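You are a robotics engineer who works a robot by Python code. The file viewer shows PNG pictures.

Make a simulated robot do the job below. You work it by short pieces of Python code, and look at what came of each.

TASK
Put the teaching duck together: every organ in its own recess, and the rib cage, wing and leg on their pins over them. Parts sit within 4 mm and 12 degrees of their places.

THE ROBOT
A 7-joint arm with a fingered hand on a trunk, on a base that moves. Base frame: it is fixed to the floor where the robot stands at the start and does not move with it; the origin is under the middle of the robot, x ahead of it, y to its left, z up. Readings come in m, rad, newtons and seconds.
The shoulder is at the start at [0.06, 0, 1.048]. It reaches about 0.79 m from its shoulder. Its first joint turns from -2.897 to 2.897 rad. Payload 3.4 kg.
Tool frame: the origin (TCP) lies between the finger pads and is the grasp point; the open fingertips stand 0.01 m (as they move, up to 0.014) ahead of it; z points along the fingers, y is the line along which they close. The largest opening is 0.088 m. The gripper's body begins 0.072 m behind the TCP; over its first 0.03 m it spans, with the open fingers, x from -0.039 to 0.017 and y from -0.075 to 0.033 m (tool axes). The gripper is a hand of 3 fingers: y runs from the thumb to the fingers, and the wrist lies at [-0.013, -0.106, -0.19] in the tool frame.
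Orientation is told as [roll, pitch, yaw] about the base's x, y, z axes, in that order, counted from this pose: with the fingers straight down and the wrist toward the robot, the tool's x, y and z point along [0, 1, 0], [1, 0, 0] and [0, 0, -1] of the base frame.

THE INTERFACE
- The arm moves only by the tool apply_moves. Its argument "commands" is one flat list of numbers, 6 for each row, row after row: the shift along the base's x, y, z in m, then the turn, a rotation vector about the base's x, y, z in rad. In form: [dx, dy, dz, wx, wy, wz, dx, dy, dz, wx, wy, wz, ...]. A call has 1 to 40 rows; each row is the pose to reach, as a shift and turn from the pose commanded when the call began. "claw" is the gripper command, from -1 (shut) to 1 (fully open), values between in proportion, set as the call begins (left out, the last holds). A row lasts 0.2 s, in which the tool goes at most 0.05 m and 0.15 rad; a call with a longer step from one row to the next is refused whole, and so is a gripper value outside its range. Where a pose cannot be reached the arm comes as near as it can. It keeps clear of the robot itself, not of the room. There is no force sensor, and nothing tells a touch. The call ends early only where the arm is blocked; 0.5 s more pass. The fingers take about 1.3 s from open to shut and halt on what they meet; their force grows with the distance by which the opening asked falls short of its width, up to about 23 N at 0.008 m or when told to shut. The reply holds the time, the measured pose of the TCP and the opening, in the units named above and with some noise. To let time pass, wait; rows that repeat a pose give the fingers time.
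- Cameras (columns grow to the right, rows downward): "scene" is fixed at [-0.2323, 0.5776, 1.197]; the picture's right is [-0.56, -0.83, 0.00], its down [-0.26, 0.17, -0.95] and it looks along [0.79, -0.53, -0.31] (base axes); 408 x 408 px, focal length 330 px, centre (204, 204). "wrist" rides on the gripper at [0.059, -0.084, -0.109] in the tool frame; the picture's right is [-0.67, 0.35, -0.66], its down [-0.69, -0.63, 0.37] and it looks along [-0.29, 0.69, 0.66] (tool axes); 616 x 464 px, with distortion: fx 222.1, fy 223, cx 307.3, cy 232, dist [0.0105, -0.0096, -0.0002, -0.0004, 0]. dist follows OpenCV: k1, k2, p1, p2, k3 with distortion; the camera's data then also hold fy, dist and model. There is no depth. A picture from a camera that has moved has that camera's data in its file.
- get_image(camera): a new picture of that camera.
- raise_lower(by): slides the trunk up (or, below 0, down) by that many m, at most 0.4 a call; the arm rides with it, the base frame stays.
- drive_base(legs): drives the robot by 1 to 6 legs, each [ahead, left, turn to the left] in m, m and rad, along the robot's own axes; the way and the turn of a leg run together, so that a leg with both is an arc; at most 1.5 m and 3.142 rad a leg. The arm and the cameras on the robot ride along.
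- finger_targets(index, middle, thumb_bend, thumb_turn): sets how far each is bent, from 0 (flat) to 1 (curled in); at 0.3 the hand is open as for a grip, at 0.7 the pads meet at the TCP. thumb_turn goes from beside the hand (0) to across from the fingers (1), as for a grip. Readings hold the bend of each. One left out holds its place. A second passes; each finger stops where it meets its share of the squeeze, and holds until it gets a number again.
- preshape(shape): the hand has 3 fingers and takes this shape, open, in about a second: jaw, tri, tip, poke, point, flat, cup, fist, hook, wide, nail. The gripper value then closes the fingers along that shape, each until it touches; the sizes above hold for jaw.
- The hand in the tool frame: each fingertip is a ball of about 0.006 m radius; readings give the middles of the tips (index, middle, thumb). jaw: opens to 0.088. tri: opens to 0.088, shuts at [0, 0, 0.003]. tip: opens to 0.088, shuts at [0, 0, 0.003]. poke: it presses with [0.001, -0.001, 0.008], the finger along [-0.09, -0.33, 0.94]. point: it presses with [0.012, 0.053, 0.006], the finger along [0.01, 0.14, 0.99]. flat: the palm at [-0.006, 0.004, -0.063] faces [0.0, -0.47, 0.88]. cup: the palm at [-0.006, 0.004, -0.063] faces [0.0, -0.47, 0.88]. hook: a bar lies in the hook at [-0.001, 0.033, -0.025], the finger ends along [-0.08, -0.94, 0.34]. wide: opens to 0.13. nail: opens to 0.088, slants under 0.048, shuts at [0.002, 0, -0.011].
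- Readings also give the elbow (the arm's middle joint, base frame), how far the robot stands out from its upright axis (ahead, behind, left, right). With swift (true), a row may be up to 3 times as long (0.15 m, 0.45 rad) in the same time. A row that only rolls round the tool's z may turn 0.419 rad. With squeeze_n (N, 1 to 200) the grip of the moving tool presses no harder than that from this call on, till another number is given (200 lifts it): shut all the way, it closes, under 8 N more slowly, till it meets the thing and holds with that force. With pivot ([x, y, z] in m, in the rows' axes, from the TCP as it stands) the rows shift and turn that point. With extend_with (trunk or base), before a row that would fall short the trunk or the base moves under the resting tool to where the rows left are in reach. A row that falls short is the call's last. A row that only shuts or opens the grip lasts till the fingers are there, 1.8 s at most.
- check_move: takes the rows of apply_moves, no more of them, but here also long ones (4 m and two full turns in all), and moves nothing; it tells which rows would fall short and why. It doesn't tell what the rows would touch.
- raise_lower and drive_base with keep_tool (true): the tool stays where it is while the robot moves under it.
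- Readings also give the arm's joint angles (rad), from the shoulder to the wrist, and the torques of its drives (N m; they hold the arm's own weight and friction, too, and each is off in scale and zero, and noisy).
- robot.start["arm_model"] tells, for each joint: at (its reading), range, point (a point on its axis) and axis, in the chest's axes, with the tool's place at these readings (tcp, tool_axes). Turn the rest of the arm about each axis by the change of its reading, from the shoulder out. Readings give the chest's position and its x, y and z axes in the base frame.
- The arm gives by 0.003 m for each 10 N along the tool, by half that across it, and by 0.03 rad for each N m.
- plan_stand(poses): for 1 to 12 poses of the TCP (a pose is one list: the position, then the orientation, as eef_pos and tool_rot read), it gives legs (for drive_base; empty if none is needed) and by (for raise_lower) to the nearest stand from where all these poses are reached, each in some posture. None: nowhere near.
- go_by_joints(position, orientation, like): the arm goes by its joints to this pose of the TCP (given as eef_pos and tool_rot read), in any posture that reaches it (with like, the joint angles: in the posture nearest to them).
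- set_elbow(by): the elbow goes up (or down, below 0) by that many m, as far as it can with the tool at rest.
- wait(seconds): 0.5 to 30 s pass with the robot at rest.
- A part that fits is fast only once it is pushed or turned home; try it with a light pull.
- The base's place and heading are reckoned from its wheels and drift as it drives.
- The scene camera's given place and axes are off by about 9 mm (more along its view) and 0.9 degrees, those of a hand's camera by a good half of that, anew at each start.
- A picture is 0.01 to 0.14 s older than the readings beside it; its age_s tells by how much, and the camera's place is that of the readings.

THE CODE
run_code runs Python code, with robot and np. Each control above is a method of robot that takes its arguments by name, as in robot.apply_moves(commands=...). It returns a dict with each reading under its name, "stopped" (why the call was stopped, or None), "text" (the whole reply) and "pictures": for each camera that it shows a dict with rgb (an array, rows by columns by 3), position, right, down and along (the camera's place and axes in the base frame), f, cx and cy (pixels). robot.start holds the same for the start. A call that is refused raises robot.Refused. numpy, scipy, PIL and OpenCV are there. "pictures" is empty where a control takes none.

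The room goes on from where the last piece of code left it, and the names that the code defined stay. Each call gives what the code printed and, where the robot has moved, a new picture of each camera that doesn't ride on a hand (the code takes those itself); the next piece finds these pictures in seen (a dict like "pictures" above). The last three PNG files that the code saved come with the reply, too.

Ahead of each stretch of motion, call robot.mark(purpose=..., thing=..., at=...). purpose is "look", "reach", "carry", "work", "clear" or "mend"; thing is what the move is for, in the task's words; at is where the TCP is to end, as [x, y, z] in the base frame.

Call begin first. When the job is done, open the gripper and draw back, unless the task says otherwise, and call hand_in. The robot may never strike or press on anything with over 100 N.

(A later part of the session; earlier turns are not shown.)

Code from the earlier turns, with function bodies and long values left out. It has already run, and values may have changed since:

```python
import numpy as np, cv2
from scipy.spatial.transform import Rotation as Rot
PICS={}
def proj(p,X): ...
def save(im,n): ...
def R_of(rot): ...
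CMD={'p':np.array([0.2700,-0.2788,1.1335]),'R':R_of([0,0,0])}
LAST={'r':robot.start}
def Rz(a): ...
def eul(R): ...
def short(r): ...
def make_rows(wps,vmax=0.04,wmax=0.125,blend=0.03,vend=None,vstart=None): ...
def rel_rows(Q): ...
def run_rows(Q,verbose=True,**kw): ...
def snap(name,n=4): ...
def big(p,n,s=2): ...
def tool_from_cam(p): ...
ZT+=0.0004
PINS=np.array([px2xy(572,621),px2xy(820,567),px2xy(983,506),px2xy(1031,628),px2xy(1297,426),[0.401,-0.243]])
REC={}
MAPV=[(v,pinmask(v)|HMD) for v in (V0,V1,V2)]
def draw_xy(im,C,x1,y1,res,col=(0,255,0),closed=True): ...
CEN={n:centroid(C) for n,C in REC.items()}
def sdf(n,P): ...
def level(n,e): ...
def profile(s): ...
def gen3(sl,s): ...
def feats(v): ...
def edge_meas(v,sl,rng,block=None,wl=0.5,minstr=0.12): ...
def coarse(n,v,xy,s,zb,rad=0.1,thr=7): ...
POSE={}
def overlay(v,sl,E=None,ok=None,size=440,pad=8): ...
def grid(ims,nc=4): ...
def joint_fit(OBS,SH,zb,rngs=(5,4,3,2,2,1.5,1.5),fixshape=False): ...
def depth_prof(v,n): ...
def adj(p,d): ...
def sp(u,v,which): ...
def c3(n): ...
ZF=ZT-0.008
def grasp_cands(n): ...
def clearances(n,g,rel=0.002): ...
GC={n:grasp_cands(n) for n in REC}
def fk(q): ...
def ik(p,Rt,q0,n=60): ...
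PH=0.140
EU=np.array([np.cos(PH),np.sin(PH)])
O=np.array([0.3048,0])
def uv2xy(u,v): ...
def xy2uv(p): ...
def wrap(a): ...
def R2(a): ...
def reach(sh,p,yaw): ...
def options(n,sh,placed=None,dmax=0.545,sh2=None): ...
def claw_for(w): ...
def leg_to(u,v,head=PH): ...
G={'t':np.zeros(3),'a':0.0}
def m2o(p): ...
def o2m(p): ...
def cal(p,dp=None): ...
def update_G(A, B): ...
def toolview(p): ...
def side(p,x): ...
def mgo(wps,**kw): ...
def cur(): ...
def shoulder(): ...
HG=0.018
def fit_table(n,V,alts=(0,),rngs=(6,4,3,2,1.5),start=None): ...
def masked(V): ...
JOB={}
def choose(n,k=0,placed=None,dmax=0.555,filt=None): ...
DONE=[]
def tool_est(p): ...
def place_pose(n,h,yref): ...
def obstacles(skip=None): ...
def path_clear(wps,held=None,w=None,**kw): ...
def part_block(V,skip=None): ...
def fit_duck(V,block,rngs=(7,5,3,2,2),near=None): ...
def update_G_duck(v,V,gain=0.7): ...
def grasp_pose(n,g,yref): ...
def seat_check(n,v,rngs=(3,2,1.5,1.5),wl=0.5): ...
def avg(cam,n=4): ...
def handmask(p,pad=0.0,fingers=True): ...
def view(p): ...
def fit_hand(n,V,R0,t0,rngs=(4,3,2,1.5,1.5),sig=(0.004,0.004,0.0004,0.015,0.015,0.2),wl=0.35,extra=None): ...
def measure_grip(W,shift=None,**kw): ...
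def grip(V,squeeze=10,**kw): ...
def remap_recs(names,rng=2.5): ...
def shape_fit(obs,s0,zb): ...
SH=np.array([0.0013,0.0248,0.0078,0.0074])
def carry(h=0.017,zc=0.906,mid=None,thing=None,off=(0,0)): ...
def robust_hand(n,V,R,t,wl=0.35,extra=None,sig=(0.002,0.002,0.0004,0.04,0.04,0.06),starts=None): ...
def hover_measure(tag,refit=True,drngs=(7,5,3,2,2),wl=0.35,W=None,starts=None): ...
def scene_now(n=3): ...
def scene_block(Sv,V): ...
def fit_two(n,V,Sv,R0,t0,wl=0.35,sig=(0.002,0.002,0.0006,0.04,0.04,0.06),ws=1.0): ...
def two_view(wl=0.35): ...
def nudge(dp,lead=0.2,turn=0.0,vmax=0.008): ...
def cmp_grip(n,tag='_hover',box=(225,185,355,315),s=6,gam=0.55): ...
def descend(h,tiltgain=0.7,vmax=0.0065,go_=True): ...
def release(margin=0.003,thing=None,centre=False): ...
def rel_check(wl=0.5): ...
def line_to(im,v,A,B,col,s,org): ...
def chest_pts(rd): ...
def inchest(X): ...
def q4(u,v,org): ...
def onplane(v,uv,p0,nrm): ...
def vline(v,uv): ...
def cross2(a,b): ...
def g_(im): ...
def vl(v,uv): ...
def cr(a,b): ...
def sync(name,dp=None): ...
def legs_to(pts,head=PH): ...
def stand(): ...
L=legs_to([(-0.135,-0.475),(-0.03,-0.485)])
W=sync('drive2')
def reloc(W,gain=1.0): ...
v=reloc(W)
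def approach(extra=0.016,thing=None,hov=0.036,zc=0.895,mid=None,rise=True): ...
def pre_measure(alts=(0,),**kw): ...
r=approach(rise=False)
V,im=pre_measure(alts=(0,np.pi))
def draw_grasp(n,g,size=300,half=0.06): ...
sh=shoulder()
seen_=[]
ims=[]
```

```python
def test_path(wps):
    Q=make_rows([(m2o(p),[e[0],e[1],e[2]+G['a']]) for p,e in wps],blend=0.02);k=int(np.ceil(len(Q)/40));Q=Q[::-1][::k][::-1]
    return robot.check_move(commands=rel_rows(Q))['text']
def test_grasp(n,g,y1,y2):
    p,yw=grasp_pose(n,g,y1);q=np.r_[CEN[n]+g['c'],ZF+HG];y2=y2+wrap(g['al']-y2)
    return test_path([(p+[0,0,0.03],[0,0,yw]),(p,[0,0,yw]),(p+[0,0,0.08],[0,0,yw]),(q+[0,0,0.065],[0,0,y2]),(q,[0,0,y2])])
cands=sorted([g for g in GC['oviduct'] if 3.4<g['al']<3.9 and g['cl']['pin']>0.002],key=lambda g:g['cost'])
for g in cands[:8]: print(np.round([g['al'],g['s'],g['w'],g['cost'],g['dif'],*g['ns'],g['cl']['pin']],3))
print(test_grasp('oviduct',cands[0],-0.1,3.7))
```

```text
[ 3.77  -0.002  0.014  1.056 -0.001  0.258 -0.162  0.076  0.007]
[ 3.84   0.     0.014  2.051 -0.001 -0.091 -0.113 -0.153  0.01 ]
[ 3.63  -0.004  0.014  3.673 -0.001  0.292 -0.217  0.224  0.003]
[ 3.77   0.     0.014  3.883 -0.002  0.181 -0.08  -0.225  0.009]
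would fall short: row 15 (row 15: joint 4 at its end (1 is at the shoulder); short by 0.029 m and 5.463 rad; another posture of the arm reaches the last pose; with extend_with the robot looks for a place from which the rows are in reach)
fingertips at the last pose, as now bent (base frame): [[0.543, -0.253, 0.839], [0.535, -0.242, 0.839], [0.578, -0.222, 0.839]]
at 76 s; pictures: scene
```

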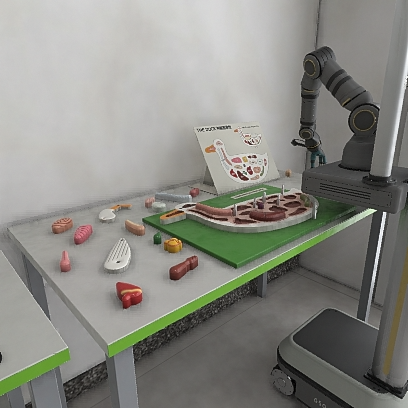

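```python
def rel_rows(Q):
    out=[];prev=np.zeros(3)
    for q in Q:
        rv=Rot.from_matrix(R_of(q[3:])@CMD['R'].T).as_rotvec();a=np.linalg.norm(rv)
        if a>1e-6:
            alt=[rv*(a+2*np.pi*k)/a for k in(-1,0,1)];rv=min(alt,key=lambda x:np.linalg.norm(x-prev))
        prev=rv;out+=list(q[:3]-CMD['p'])+list(rv)
    return [float(x) for x in out]
WOFF=np.array([-0.106,-0.013])
def arc(p0,y0,p1,y1,z,n=8,dmin=0.30):
    """way points between two poses; bent outward only where the wrist would come too near the shoulder"""
    sh=shoulder();w0=p0[:2]+R2(y0)@WOFF-sh;w1=p1[:2]+R2(y1)@WOFF-sh;f=np.linspace(0,1,n+2)[1:-1]
    Y=y0+(y1-y0)*f;Ps=p0[:2]+np.outer(f,p1[:2]-p0[:2]);d=np.array([np.linalg.norm(p+R2(y)@WOFF-sh) for p,y in zip(Ps,Y)])
    d0,d1=np.linalg.norm(w0),np.linalg.norm(w1)
    if d.min()>=min(dmin,d0,d1)-0.005 and d.max()<=max(0.55,d0,d1)+0.003: return []
    a0=np.arctan2(w0[1],w0[0]);a1=a0+wrap(np.arctan2(w1[1],w1[0])-a0)
    Pa=np.array([sh+(d0+(d1-d0)*k)*np.array([np.cos(a0+(a1-a0)*k),np.sin(a0+(a1-a0)*k)])-R2(y)@WOFF for k,y in zip(f,Y)])
    for lam in (0.3,0.5,0.7,0.85,1):
        P=Ps+lam*(Pa-Ps);d=np.array([np.linalg.norm(p+R2(y)@WOFF-sh) for p,y in zip(P,Y)])
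        if d.min()>=min(dmin,d0,d1)-0.005 and d.max()<=max(0.55,d0,d1)+0.003: break
    return [(np.r_[p,z],[0,0,y]) for p,y in zip(P,Y)]
def test_grasp(n,g,y1,y2):
    p,yw=grasp_pose(n,g,y1);q=np.r_[CEN[n]+g['c'],ZF+HG];y2=y2+wrap(g['al']-y2);m=arc(p,yw,q,y2,0.906);print([xy2uv(a).round(3).tolist() for a,b in m])
    return test_path([(p+[0,0,0.03],[0,0,yw]),(p,[0,0,yw]),(p+[0,0,0.08],[0,0,yw])]+m+[(q+[0,0,0.065],[0,0,y2]),(q,[0,0,y2])])
print(test_grasp('oviduct',cands[0],-0.1,3.7))
```

```text
[[0.353, -0.657], [0.347, -0.596], [0.334, -0.538], [0.316, -0.482], [0.295, -0.432], [0.273, -0.386], [0.252, -0.343], [0.233, -0.303]]
every row is in reach
fingertips at the last pose, as now bent (base frame): [[0.543, -0.253, 0.839], [0.535, -0.242, 0.839], [0.578, -0.222, 0.839]]
at 76 s; pictures: scene
```

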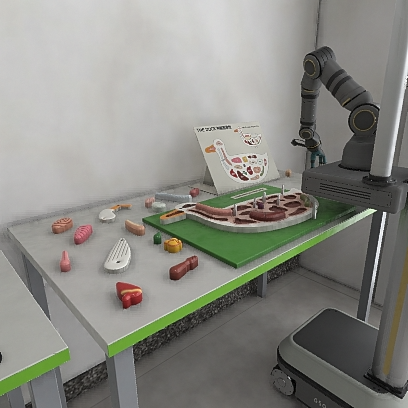

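```python
def open_clear(n,g,wn,ds=0.0,da=0.001):
    a=g['a'];b=np.array([-a[1],a[0]]);c=g['c']+da*a+ds*b;h=wn/2+0.006
    B=np.array([c+h*a+0.005*b,c+h*a-0.009*b,c-h*a]);return ((sdf(n,B)+SH[0]-0.006)*1000).round(1)
g=cands[0]
for ds in(0,0.001,0.002): print(ds,open_clear('oviduct',g,0.034,ds))
g=dict(g);g['c']=g['c']+0.001*np.array([-g['a'][1],g['a'][0]])
JOB.update(g=g,y1=-0.1,y2=3.77)
res2=fit_table('stomach',V,alts=(0,np.pi))
p,yw=grasp_pose('oviduct',g,-0.1)
robot.mark(purpose='reach',thing='oviduct',at=m2o(p).tolist())
r=mgo([(p+[0,0,0.024],[0,0,yw])])
V,im=pre_measure();save(np.hstack([im,overlay(view(PICS['oviduct_pre']),*res2[2:],600)*0]),'b.png')
```

```text
0 [ 8.5 10.2  2. ]
0.001 [ 7.6 10.1  3. ]
0.002 [ 6.7 10.   4. ]
stomach fit [(np.float64(0.27), [0.9013, -0.6686, 0.8228]), (np.float64(0.96), [0.9014, -0.6667, 4.0574])] moved mm [ 1.  -0.   6.1]
15 rows t=80.1 pos=[0.7544, -0.6679, 0.8424] rot=[0.003, 0.001, -0.121] w=0.0339 stopped=None q=[-0.321, 1.178, -1.148, 2.234, -0.92, -1.121, 1.227] err [ 0.9491 -2.052  -0.6237]
oviduct fit [(np.float64(0.42), [0.7499, -0.6583, 2.3973])] moved mm [-1.2 -0.4 -4.6]
at 80 s; pictures: scene, a.png, b.png
```

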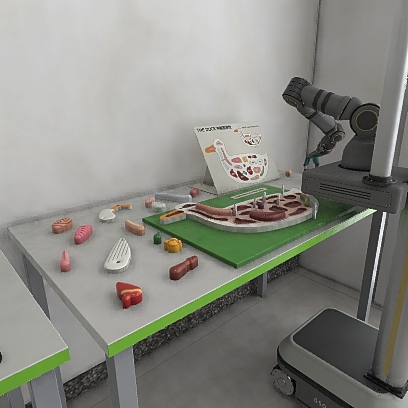

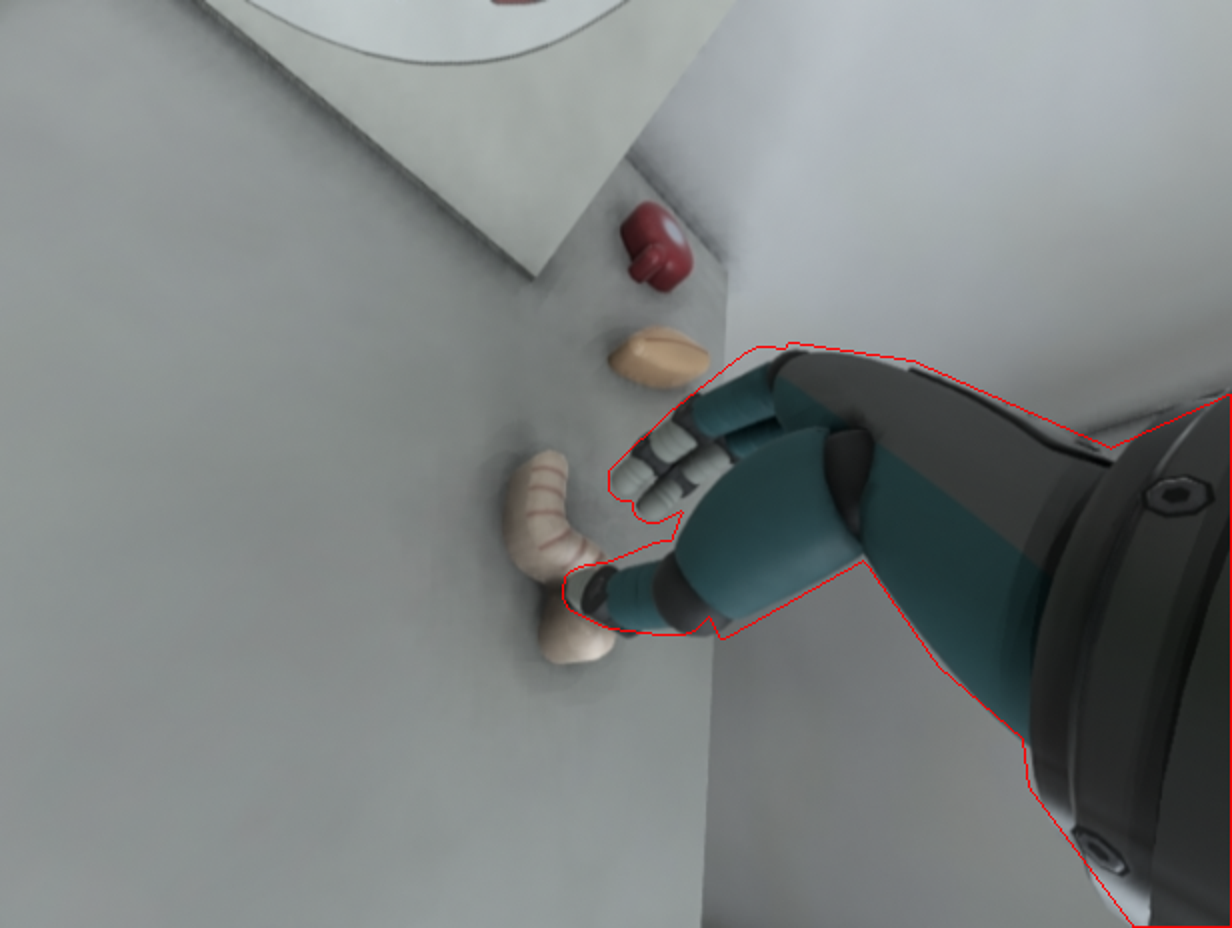

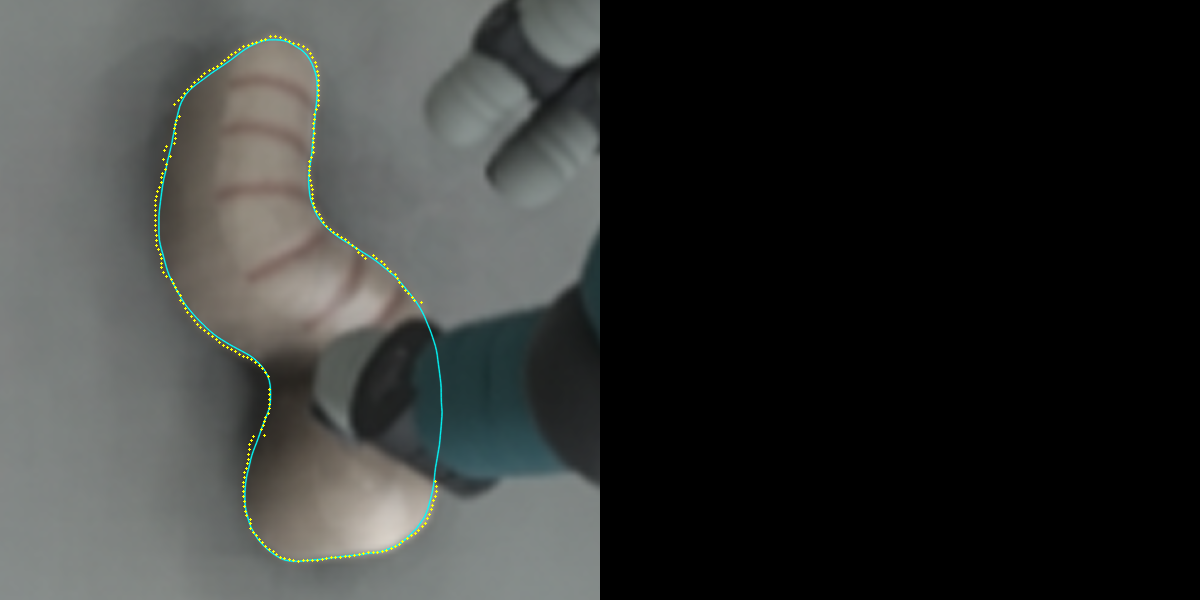

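```python
NSYNC={'k':1}
def learn_offset(W):
    e=0.6*tool_from_cam(W)[0]+0.4*W['eef']-CMD['p'];g_=max(1/(NSYNC['k']+1),0.15);NSYNC['k']+=1
    CMD['p']=CMD['p']+g_*e;W['cmd']=(CMD['p'].copy(),CMD['R'].copy());print('aim offset mm',(e*1000).round(1))
NSYNC['k']=0.6;learn_offset(PICS['oviduct_pre']);NSYNC['k']=3
V=view(PICS['oviduct_pre']);res=fit_table('oviduct',V)
def pre_measure(alts=(0,),**kw):
    n=JOB['n'];W=snap(n+'_pre');learn_offset(W);V=view(W);res=fit_table(n,V,alts=alts,**kw);big(masked(V),'a.png');return V,overlay(V,*res[2:],600)
V,im=grip(V);save(im,'b.png')
```

```text
aim offset mm [ 1.9 -1.3 -1.2]
oviduct fit [(np.float64(0.41), [0.75, -0.6583, 2.3971])] moved mm [ 0.1 -0.  -0.1]
3 rows t=81.2 pos=[0.7521, -0.665, 0.8186] rot=[0.003, 0.001, -0.121] w=0.0339 stopped=None q=[-0.286, 1.223, -1.075, 2.217, -0.841, -1.114, 1.178] err [ 0.0379  1.0879 -0.5854]
t=82.8 pos=[0.7519, -0.6652, 0.8188] rot=[0.003, 0.001, -0.121] w=0.0096 stopped=None q=[-0.286, 1.223, -1.075, 2.217, -0.843, -1.115, 1.178] [[0.005, 0.0085, 0.0032], [-0.0093, 0.0118, 0.0031], [0.0, -0.0131, 0.0031]] expected w 0.0136
in hand: d mm [-0.36  0.04  0.31] deg [ 0.43 -0.14  1.65] grow px 0.41 med 0.22 237 of 314
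part origin in tool mm [-0.2 -3.1 17.3]
at 83 s; pictures: scene, b.png
```

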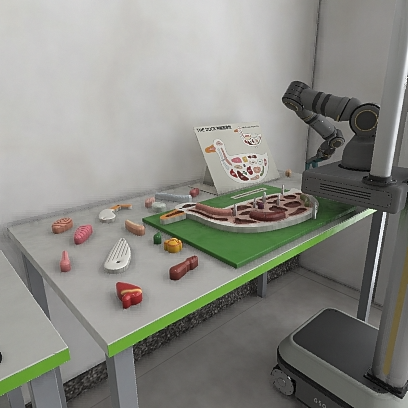

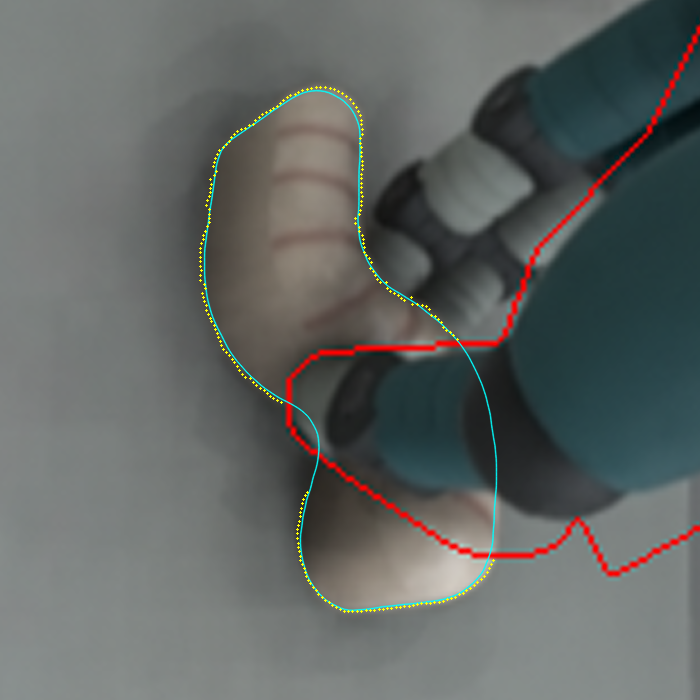

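```python
make_rows.__defaults__=(0.04,0.14,0.03,None,None)
def carry(h=0.017,zc=0.906,mid=None,thing=None,off=(0,0)):
    n=JOB['n'];p0,e0=cur();p,yw=place_pose(n,h,JOB['y2']);JOB['y2']=yw;fin=p-[0,0,h];p=p+np.r_[off,0]
    mid=arc(p0,e0[2],p,yw,zc) if mid is None else mid
    wps=[(np.r_[p0[:2],zc-0.012],[0,0,e0[2]])]+mid+[(np.r_[p[:2],zc+0.006],[0,0,yw]),(p,[0,0,yw])]
    cl=path_clear(wps,held=n,blend=0.025);print('clearances mm',cl)
    if cl and min(cl.values())<1.0: raise RuntimeError('path too near')
    c=test_path(wps)
    if not c.startswith('every row'): print(c);raise RuntimeError('not in reach')
    robot.mark(purpose='carry',thing=thing or n,at=m2o(fin).tolist())
    r=mgo(wps,blend=0.025,vend=0.004,check=False);print(r['fingertips'],'elbow',r['elbow']);return r
r=carry(off=(0.0,-0.002))
v=hover_measure('_hover');big(v,'a.png')
```

```text
clearances mm {'pins': 6.1}
33 rows t=89.9 pos=[0.5567, -0.2393, 0.8586] rot=[0.006, 0.001, -2.548] w=0.009 stopped=None q=[-1.639, 1.072, -1.025, 1.88, -2.225, -1.552, -0.34] err [-1.0205  0.9671 -1.1282]
[[0.006, 0.0093, 0.0036], [-0.0093, 0.0106, 0.0024], [0.0002, -0.0129, 0.0033]] elbow [0.3841, -0.2433, 1.2188]
score 0.44 in-hand change mm [ 0.7 -0.8  0.1] deg [-0.4 -0.6 -0.9] | px 0.45 med 0.31 246 of 315
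duck fit: d mm [-2.23  1.14  0.45] mrad [-0.1 -0.3  1.3] bias 0.01 med 0.09 mm 506 sd [0.07 0.08 0.08 0.78 1.11 0.75]
part - recess mm [-1.79 -0.32] turn deg -0.96 tilt [-0.9  0.8] underside over rim mm 8.0..9.2 worst gap mm -1.06
at 90 s; pictures: scene, b.png, a.png
```

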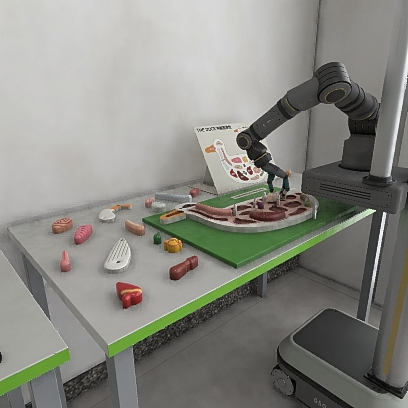

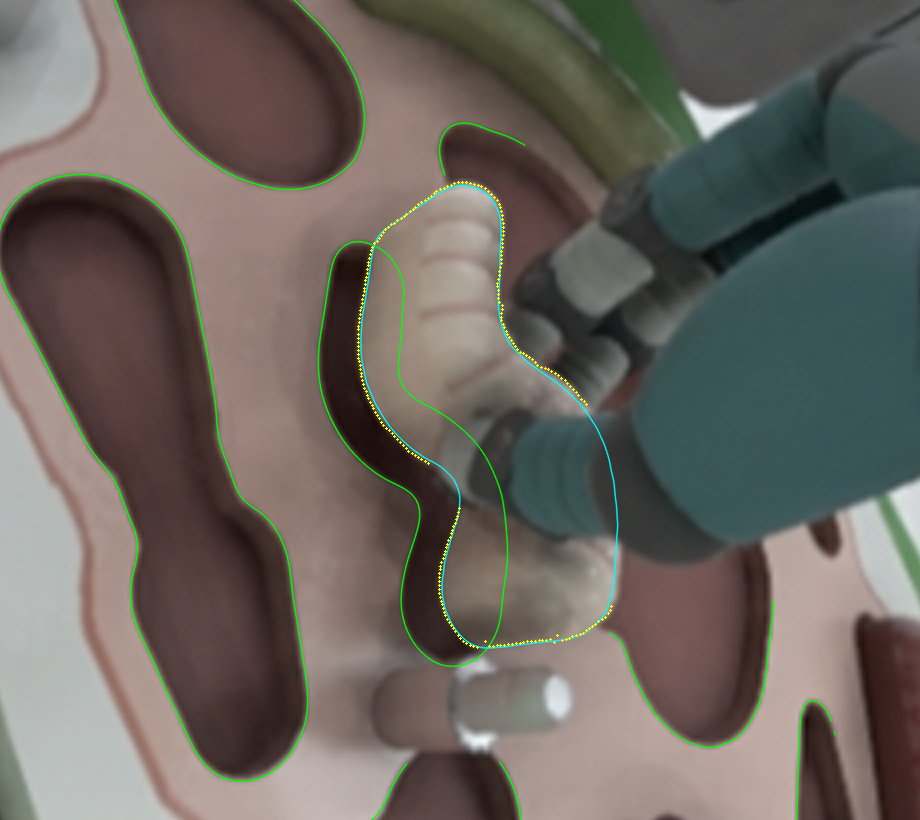

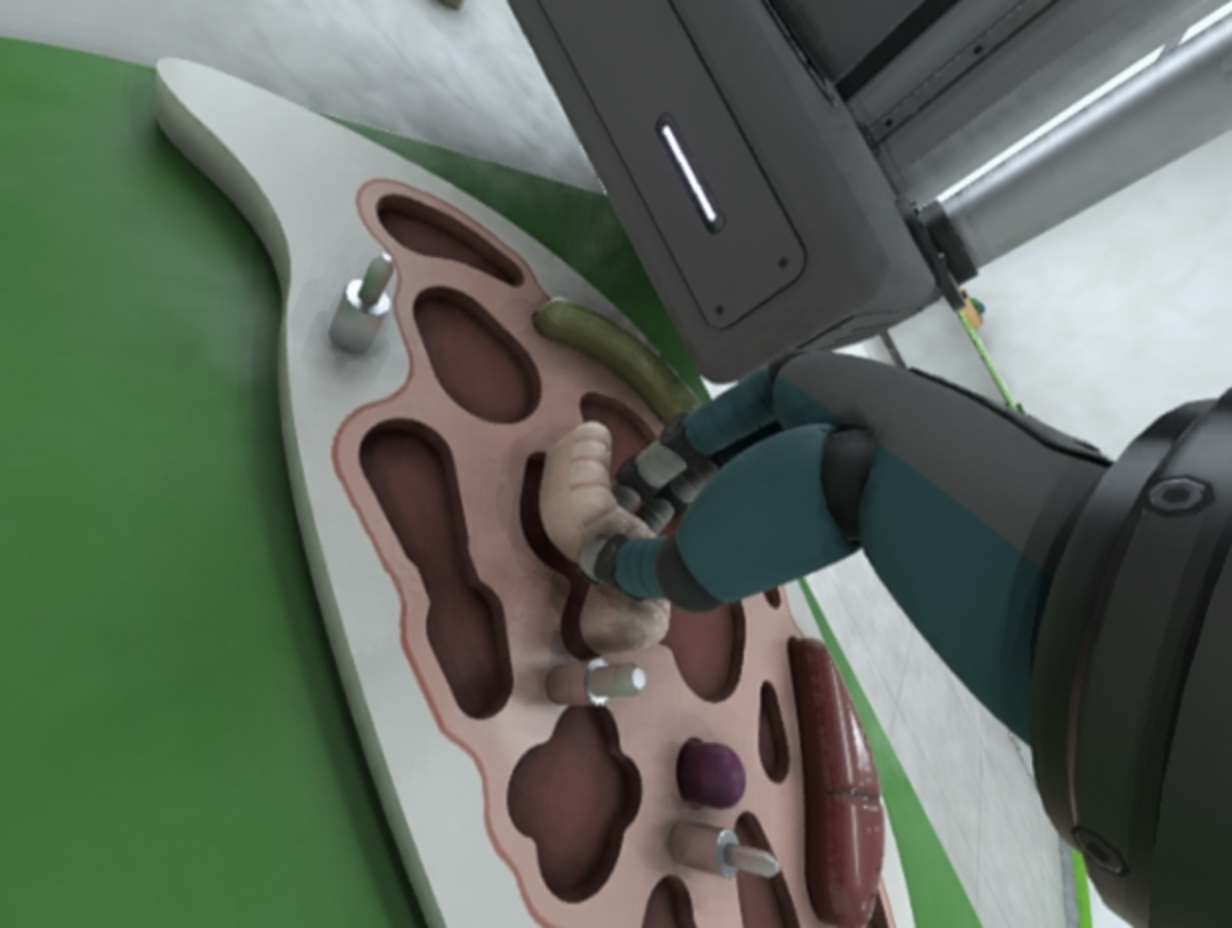

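```python
MAPV.append((JOB['v'],JOB['bl']));update_G_duck(JOB['v'],JOB['V'],0.5)
r=descend(0.0005)
v=hover_measure('_seat',refit=False,drngs=(4,3,2,2))
```

```text
G [ 0.0054 -0.0024  0.0005] -0.0066
shift mm [  1.99   0.09 -15.9 ] turn deg [0.58 0.63 0.96]
4 rows t=91.6 pos=[0.5592, -0.2391, 0.8427] rot=[-0.013, 0.003, -2.529] w=0.009 stopped=None q=[-1.618, 1.114, -1.004, 1.868, -2.192, -1.534, -0.387] err [-0.5156  1.0898 -1.129 ]
[[0.006, 0.0093, 0.0036], [-0.0093, 0.0106, 0.0024], [0.0002, -0.0129, 0.0033]]
duck fit: d mm [-1.1   0.86  0.28] mrad [ 0.3 -0.5 -0.4] bias 0.02 med 0.09 mm 464 sd [0.07 0.08 0.07 0.76 0.98 0.8 ]
part - recess mm [ 0.62 -0.39] turn deg 0.07 tilt [-0.4 -0.1] underside over rim mm -7.4..-7.1 worst gap mm 0.53
at 92 s; pictures: scene, b.png
```

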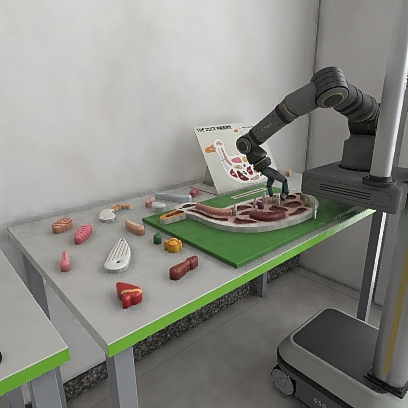

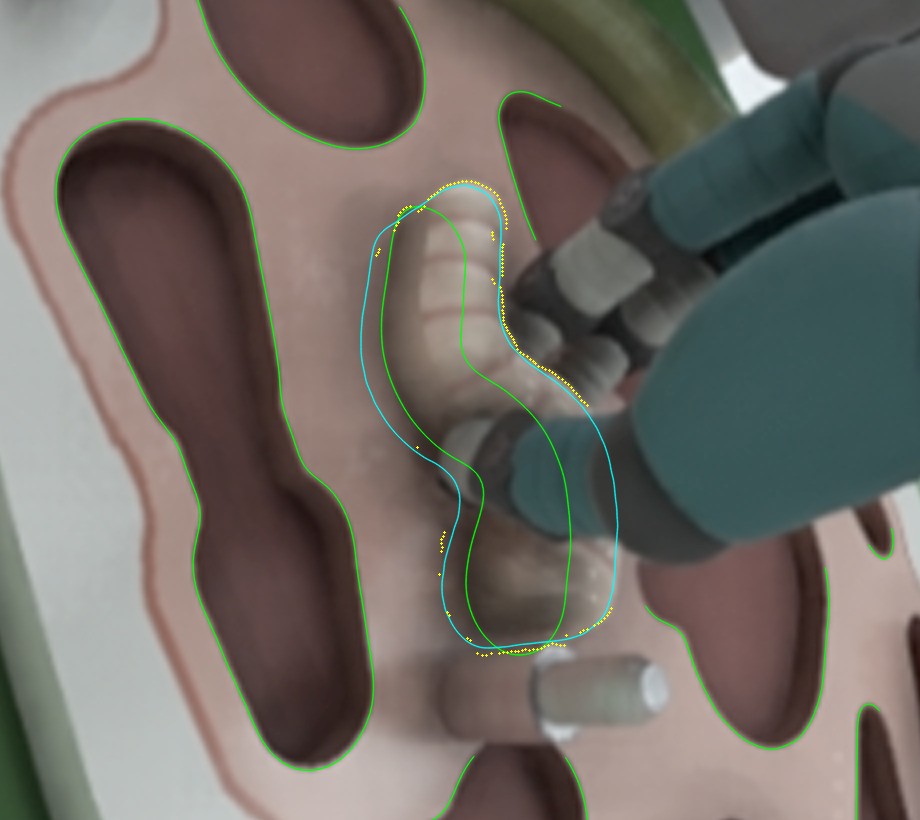

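```python
release(margin=0.0135);im1=rel_check()
CH=np.array([np.r_[uv2xy(0.482,-0.656),0.80],np.r_[uv2xy(0.482,-0.240),0.80],np.r_[uv2xy(0.629,-0.656),1.068]])
def chart_dist(X):
    e1=CH[1]-CH[0];e2=CH[2]-CH[0];d=X-CH[0];a=np.clip(d@e1/(e1@e1),0,1);b=np.clip(d@e2/(e2@e2),0,1)
    return np.linalg.norm(d-a[:,None]*e1-b[:,None]*e2,axis=1)
HANDPTS=np.array([[0,0.045,0,0.012],[0,-0.045,0,0.012],[0,0.04,-0.05,0.022],[-0.005,-0.02,-0.085,0.035],[-0.013,-0.064,-0.134,0.045],[-0.013,-0.106,-0.19,0.055],[0.059,-0.088,-0.112,0.025],[0.03,-0.08,-0.13,0.025]])
def room_clear(wps):
    Q=make_rows([(m2o(p),[e[0],e[1],e[2]+G['a']]) for p,e in wps],blend=0.025);o=[];wl=[]
    for q in Q:
        X=HANDPTS[:,:3]@(Rz(-G['a'])@R_of(q[3:])).T+o2m(q[:3]);o.append(chart_dist(X)-HANDPTS[:,3]);wl.append((0.707-(X[:,:2]-O)@EU-HANDPTS[:,3]).min())
    o=np.array(o);return dict(chart=round(float(o.min())*1000),by=int(o.min(0).argmin()),wall=round(min(wl)*1000))
def options(n,sh,placed=None,dmax=0.545,sh2=None,pmax=2.45):
    out=[];sh2=sh if sh2 is None else sh2
    for g in GC[n]:
        cl=min(d for m,d in g['cl'].items() if placed is None or m in placed or m=='pin')
        if cl<0.0008 or g['cost']>4.5: continue
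        th=POSE[n][2]
        d1,p1,a1=reach(sh,POSE[n][:2]+R2(th)@g['c'],g['al']+th);d2,p2,a2=reach(sh2,CEN[n]+g['c'],g['al'])
        if max(d1,d2)>dmax or min(d1,d2)<0.262 or max(abs(p1),abs(p2))>pmax: continue
        y1=a1+p1;y2=a2+p2
        c=g['cost']+4*max(0,(0.005-cl)/0.003)**2+0.25*(p1**2+p2**2)+0.3*abs(y2-y1)+(g['w']/0.06)**4+(np.linalg.norm(g['c'])/0.010)**2
        out.append((c,g,y1,y2,d1,d2,cl))
    return sorted(out,key=lambda o:o[0])
def choose(n,k=0,placed=None,dmax=0.555,filt=None,pmax=2.7):
    o=[x for x in options(n,shoulder(),DONE if placed is None else placed,dmax,pmax=pmax) if filt is None or filt(x)][k]
    g=o[1];JOB.clear();JOB.update(n=n,g=g,y1=o[2],y2=o[3]);print(n,'al %.2f s %.3f |c| %.3f w %.3f cost %.1f dif %.4f yaws %.2f %.2f wrist %.2f %.2f clear %.4f'%(g['al'],g['s'],np.linalg.norm(g['c']),g['w'],g['cost'],g['dif'],*o[2:]),np.round(g['ns'],2),{m:round(float(d),4) for m,d in g['cl'].items()})
def approach(extra=0.016,thing=None,hov=0.036,zc=0.895,mid=None,rise=True,dry=False):
    n,g=JOB['n'],JOB['g'];p,yw=grasp_pose(n,g,JOB['y1']);p0,e0=cur();h=p+[0,0,hov]
    mid=arc(p0,e0[2],p,yw,zc) if mid is None else mid
    wps=([(np.r_[p0[:2],zc-0.004],[0,0,e0[2]])] if rise else [])+mid+[(np.r_[p[:2]+0.03*(p0[:2]-p[:2]),zc],[0,0,yw]),(h,[0,0,yw])]
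    wn=min(g['w']+extra,0.088)
    cl=path_clear(wps,blend=0.025);rc=room_clear(wps+[(p,[0,0,yw])]);print('clearances mm',cl,rc)
    if cl.get('pins',9)<0 or rc['chart']<8 or rc['wall']<10: raise RuntimeError('path too near')
    c=test_path(wps+[(p,[0,0,yw])])
    if not c.startswith('every row'): print(c);raise RuntimeError('not in reach')
    if dry: return
    Q=make_rows([(m2o(p),[e[0],e[1],e[2]+G['a']]) for p,e in wps],blend=0.025)
    robot.mark(purpose='reach',thing=thing or n,at=m2o(p).tolist())
    w0=LAST['r']['width']
    if abs(wn-w0)<0.004 or (0<w0-wn<0.012): r=run_rows(Q)
    elif rise:
        k=int(np.argmax(Q[:,2]>0.875))+1;run_rows(Q[:k],verbose=False);r=run_rows(Q[k:],claw=claw_for(wn))
    else: r=run_rows(Q,claw=claw_for(wn))
    print('elbow',r['elbow'],'chest z',r['chest position'][2]);return r
choose('stomach')
save(np.hstack([im1,draw_grasp('stomach',JOB['g'],600)]),'c.png')
r=approach()
V,im=pre_measure(alts=(0,np.pi));res2=fit_table('gizzard',V,alts=(0,0.2,-0.2));save(np.hstack([im,overlay(V,*res2[2:],600)]),'b.png')
```

```text
t=93.1 pos=[0.5594, -0.2394, 0.8425] rot=[-0.013, 0.003, -2.529] w=0.0431 stopped=None q=[-1.618, 1.115, -1.005, 1.868, -2.192, -1.534, -0.387]
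[[0.0055, 0.0278, 0.0026], [-0.0091, 0.0276, 0.0033], [-0.0002, -0.0294, 0.0033]]
duck fit: d mm [-1.04  0.78  0.29] mrad [ 0.4 -0.3 -0.7] bias 0.01 med 0.09 mm 465 sd [0.07 0.08 0.07 0.76 0.99 0.81]
oviduct seat: mm [ 0.1 -1.1  0.6] deg [-0.7  0.5  0.4] 95
stomach al 6.21 s -0.004 |c| 0.004 w 0.028 cost 3.0 dif 0.0018 yaws 0.75 -0.07 wrist 0.51 0.39 clear 0.0033 [-0.02 -0.26 -0.04] {'lung': 0.0034, 'liver': 0.0033, 'pin': 0.0224}
clearances mm {'pins': 10.3, 'oviduct': 6.3} {'chart': 18, 'by': 0, 'wall': 152}
26 rows t=98.9 pos=[0.9058, -0.6797, 0.8537] rot=[0.002, 0.001, 0.747] w=0.0432 stopped=None q=[0.175, 1.374, -1.045, 1.141, -1.36, -1.4, 1.173] err [-0.0769 -0.6966 -1.1889]
elbow [0.6607, -0.5201, 1.1479] chest z 1.11
aim offset mm [ 0.8 -0.3 -1. ]
stomach fit [(np.float64(0.21), [0.8985, -0.6688, 0.8254]), (np.float64(0.71), [0.8989, -0.6674, 4.0559])] moved mm [-2.8 -0.2  2.6]
gizzard fit [(np.float64(0.26), [0.9962, -0.6326, -2.7528]), (np.float64(0.31), [0.9962, -0.6326, -2.754]), (np.float64(0.34), [0.9962, -0.6325, -2.7517])] moved mm [-3.6  0.1 48.6]
at 99 s; pictures: scene, c.png, a.png, b.png
```

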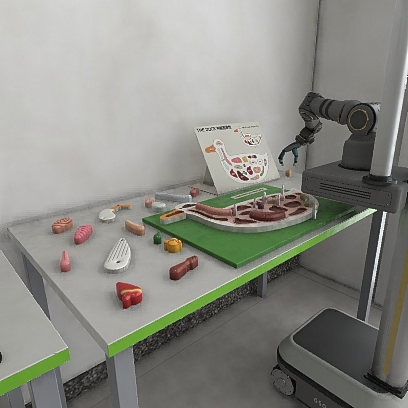

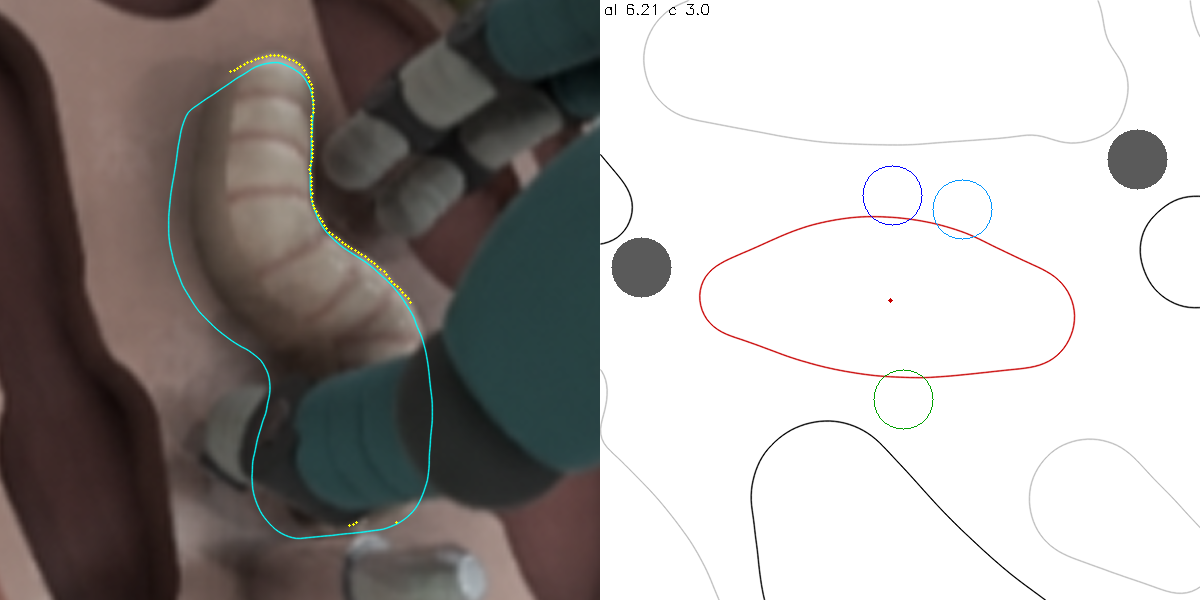

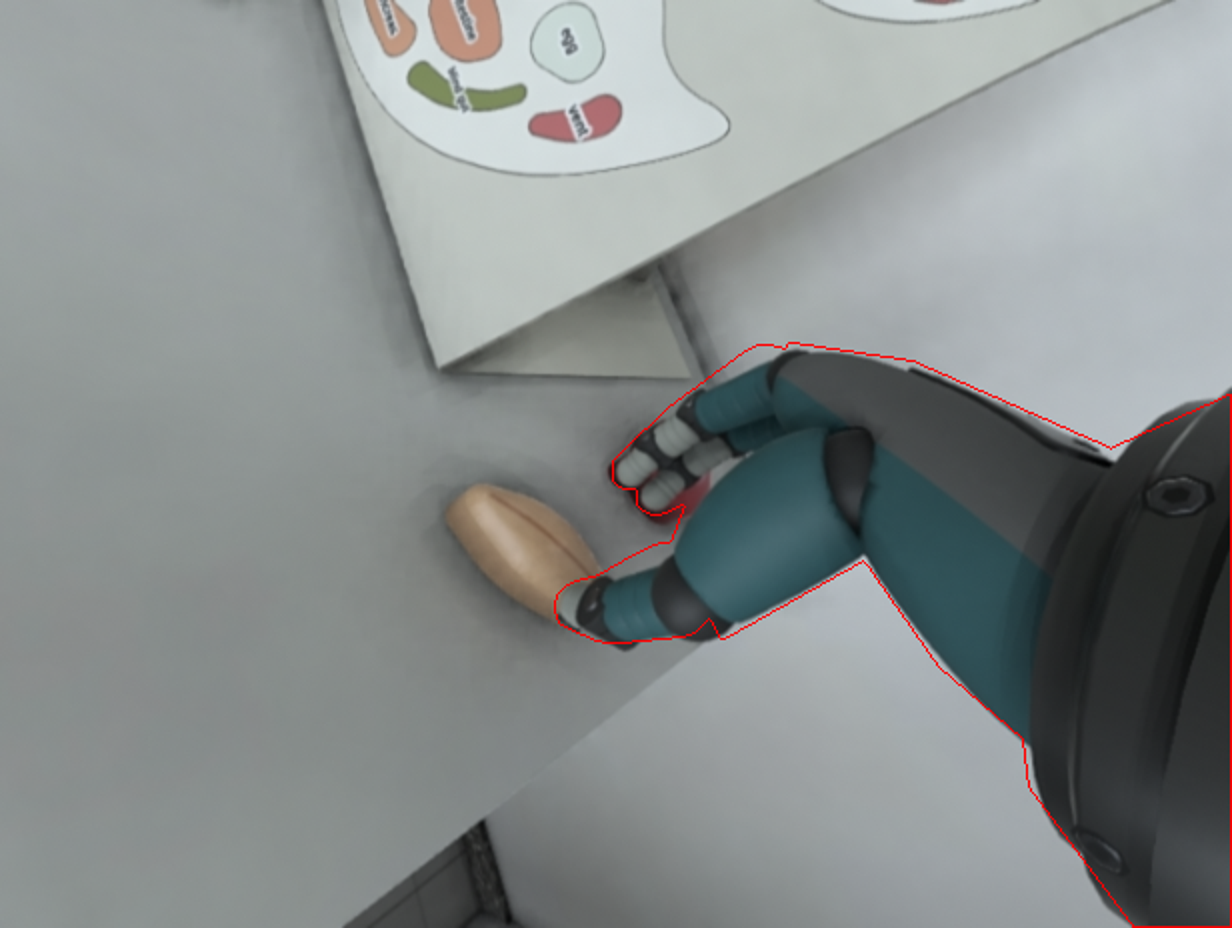

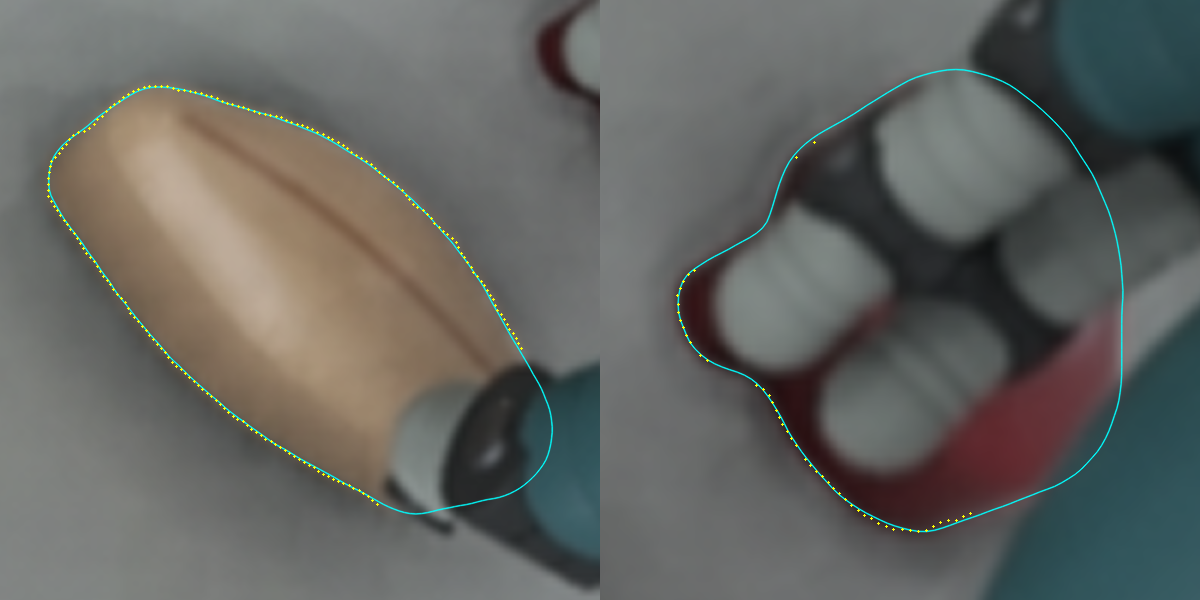

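```python
def room_clear(wps,held=None):
    Q=make_rows([(m2o(p),[e[0],e[1],e[2]+G['a']]) for p,e in wps],blend=0.025);o=[];wl=[];HP=HANDPTS
    if held: C=level(held,0.0013)[0][0][::8];HP=np.vstack([HP,np.c_[np.c_[C,0*C[:,0]]@JOB['Rh'].T+JOB['th'],0*C[:,0]]])
    for q in Q:
        X=HP[:,:3]@(Rz(-G['a'])@R_of(q[3:])).T+o2m(q[:3]);o.append(chart_dist(X)-HP[:,3]);wl.append((0.707-(X[:,:2]-O)@EU-HP[:,3]).min())
    o=np.array(o);return dict(chart=round(float(o.min())*1000),by=int(o.min(0).argmin()),wall=round(min(wl)*1000))
def carry(h=0.017,zc=0.906,mid=None,thing=None,off=(0,0),dry=False):
    n=JOB['n'];p0,e0=cur();p,yw=place_pose(n,h,JOB['y2']);JOB['y2']=yw;fin=p-[0,0,h];p=p+np.r_[off,0]
    mid=arc(p0,e0[2],p,yw,zc) if mid is None else mid
    wps=[(np.r_[p0[:2],zc-0.012],[0,0,e0[2]])]+mid+[(np.r_[p[:2],zc+0.006],[0,0,yw]),(p,[0,0,yw])]
    cl=path_clear(wps,held=n,blend=0.025);rc=room_clear(wps,n);print('clearances mm',cl,rc)
    if (cl and min(cl.values())<1.0) or rc['chart']<12 or rc['wall']<10: raise RuntimeError('path too near')
    c=test_path(wps)
    if not c.startswith('every row'): print(c);raise RuntimeError('not in reach')
    if dry: return
    robot.mark(purpose='carry',thing=thing or n,at=m2o(fin).tolist())
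    r=mgo(wps,blend=0.025,vend=0.004,check=False);print(r['fingertips'],'elbow',r['elbow']);return r
V,im=grip(V);save(im,'c.png')
r=carry(off=(0.001,0))
v=hover_measure('_hover')
```

```text
3 rows t=100.8 pos=[0.9016, -0.6774, 0.8194] rot=[0.0, 0.001, 0.747] w=0.0432 stopped=None q=[0.192, 1.433, -1.004, 1.124, -1.328, -1.354, 1.133] err [-1.2874  1.7394  0.24  ]
t=102.2 pos=[0.9015, -0.6778, 0.8189] rot=[0.0, 0.001, 0.747] w=0.0225 stopped=None q=[0.194, 1.435, -1.004, 1.121, -1.328, -1.354, 1.133] [[0.0051, 0.0172, 0.0044], [-0.01, 0.0153, 0.0033], [-0.0003, -0.0199, 0.0017]] expected w 0.0276
in hand: d mm [-0.14 -0.44  0.14] deg [-0.27  0.23  1.01] grow px 0.34 med 0.15 177 of 277
part origin in tool mm [ 3.2 -2.7 18.5]
clearances mm {'pins': 7.6, 'liver': 9.0} {'chart': -10, 'by': 0, 'wall': 136}
Traceback (most recent call last):
  File "code67", line 20, in <module>
    r=carry(off=(0.001,0))
  File "code67", line 13, in carry
    if (cl and min(cl.values())<1.0) or rc['chart']<12 or rc['wall']<10: raise RuntimeError('path too near')
                                                                         ^^^^^^^^^^^^^^^^^^^^^^^^^^^^^^^^^^^
RuntimeError: path too near
at 102 s; pictures: scene, c.png
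```

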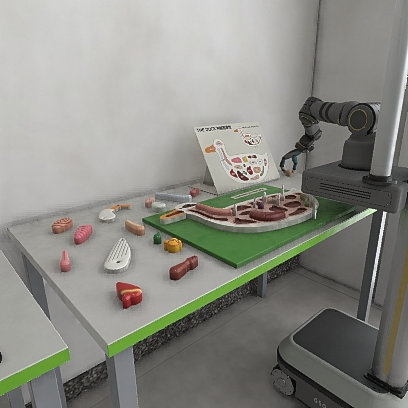

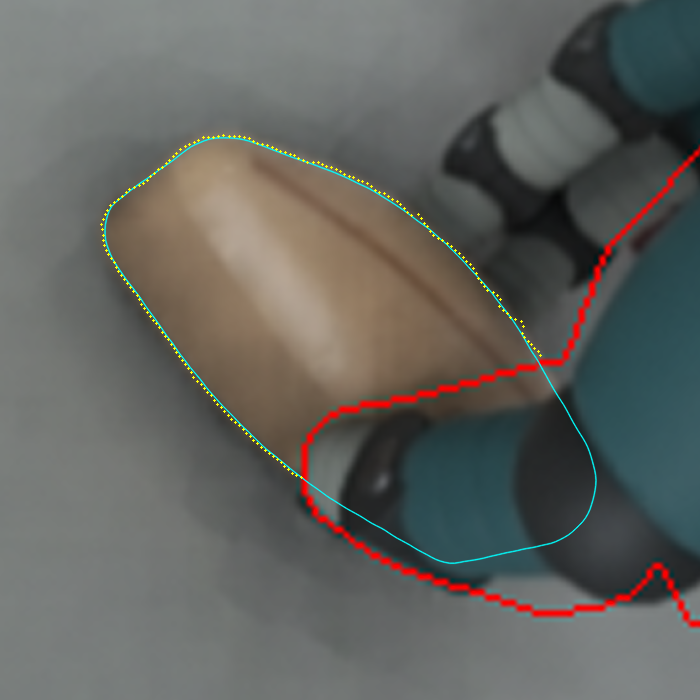

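```python
def W_(u,v,yaw,z=0.906): return (np.r_[uv2xy(u,v),z],[0,0,yaw])
mid=[W_(0.43,-0.66,0.75),W_(0.405,-0.52,0.7),W_(0.375,-0.36,0.5),W_(0.30,-0.21,0.2)]
r=carry(off=(0.001,0),mid=mid)
v=hover_measure('_hover')
```

```text
clearances mm {'pins': 7.6, 'liver': 9.0} {'chart': 27, 'by': 0, 'wall': 155}
24 rows t=108.0 pos=[0.5323, -0.0868, 0.8607] rot=[0.002, 0.007, -0.095] w=0.0204 stopped=None q=[-1.735, 0.73, -0.414, 1.871, -0.576, 0.721, 2.108] err [-0.9332  1.0712 -0.1167]
[[0.0051, 0.0172, 0.0044], [-0.01, 0.0153, 0.0033], [0.0006, -0.0193, 0.0027]] elbow [0.3606, -0.2907, 1.283]
score 0.69 in-hand change mm [-0.2 -0.1  0.3] deg [1.1 2.6 1.9] | px 0.30 med 0.16 173 of 276
duck fit: d mm [0.62 0.28 0.31] mrad [-0.5  0.6 -0.3] bias 0.00 med 0.08 mm 886 sd [0.05 0.05 0.06 0.3  0.59 0.33]
part - recess mm [0.91 1.04] turn deg 2.02 tilt [ 3.2 -1.1] underside over rim mm 8.2..10.2 worst gap mm 0.10
at 108 s; pictures: scene, b.png
```

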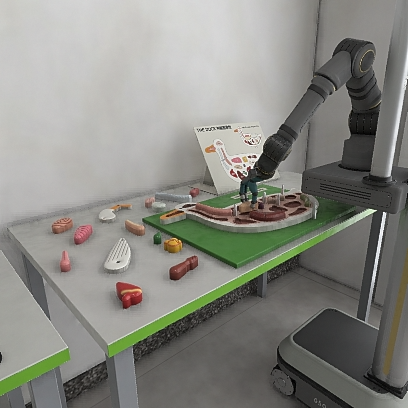

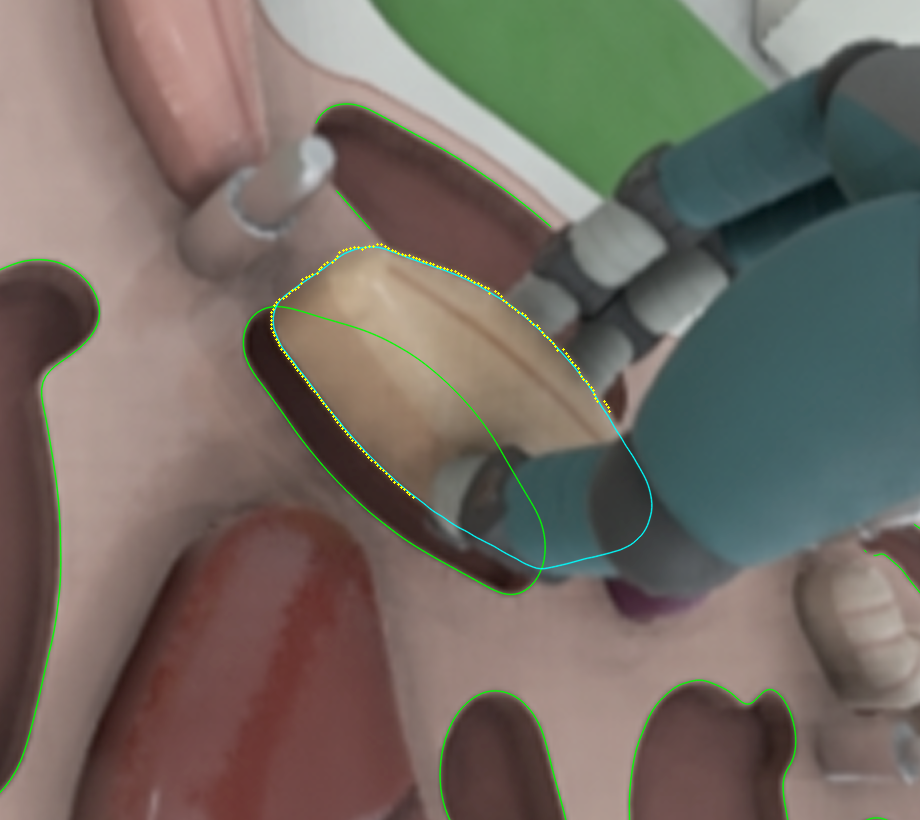

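```python
MAPV.append((JOB['v'],JOB['bl']));update_G_duck(JOB['v'],JOB['V'],0.5)
r=descend(0.0004,tiltgain=0.5)
v=hover_measure('_seat',refit=False,drngs=(4,3,2,2))
```

```text
G [ 0.0051 -0.0026  0.0004] -0.0065
shift mm [ -1.53  -0.94 -16.19] turn deg [-0.57 -1.59 -2.02]
4 rows t=109.3 pos=[0.5312, -0.0888, 0.8459] rot=[-0.007, -0.027, -0.134] w=0.0201 stopped=None q=[-1.752, 0.799, -0.415, 1.834, -0.565, 0.742, 2.166] err [-0.4933  0.0021  1.2753]
[[0.0051, 0.0172, 0.0044], [-0.01, 0.0153, 0.0033], [0.0006, -0.0193, 0.0027]]
duck fit: d mm [ 0.5   0.45 -0.32] mrad [ 0.6  0.3 -0.5] bias 0.01 med 0.08 mm 788 sd [0.05 0.05 0.05 0.3  0.55 0.35]
part - recess mm [ 0.54 -0.79] turn deg -0.22 tilt [ 1.4 -0.6] underside over rim mm -6.9..-6.0 worst gap mm 0.41
at 109 s; pictures: scene, b.png
```

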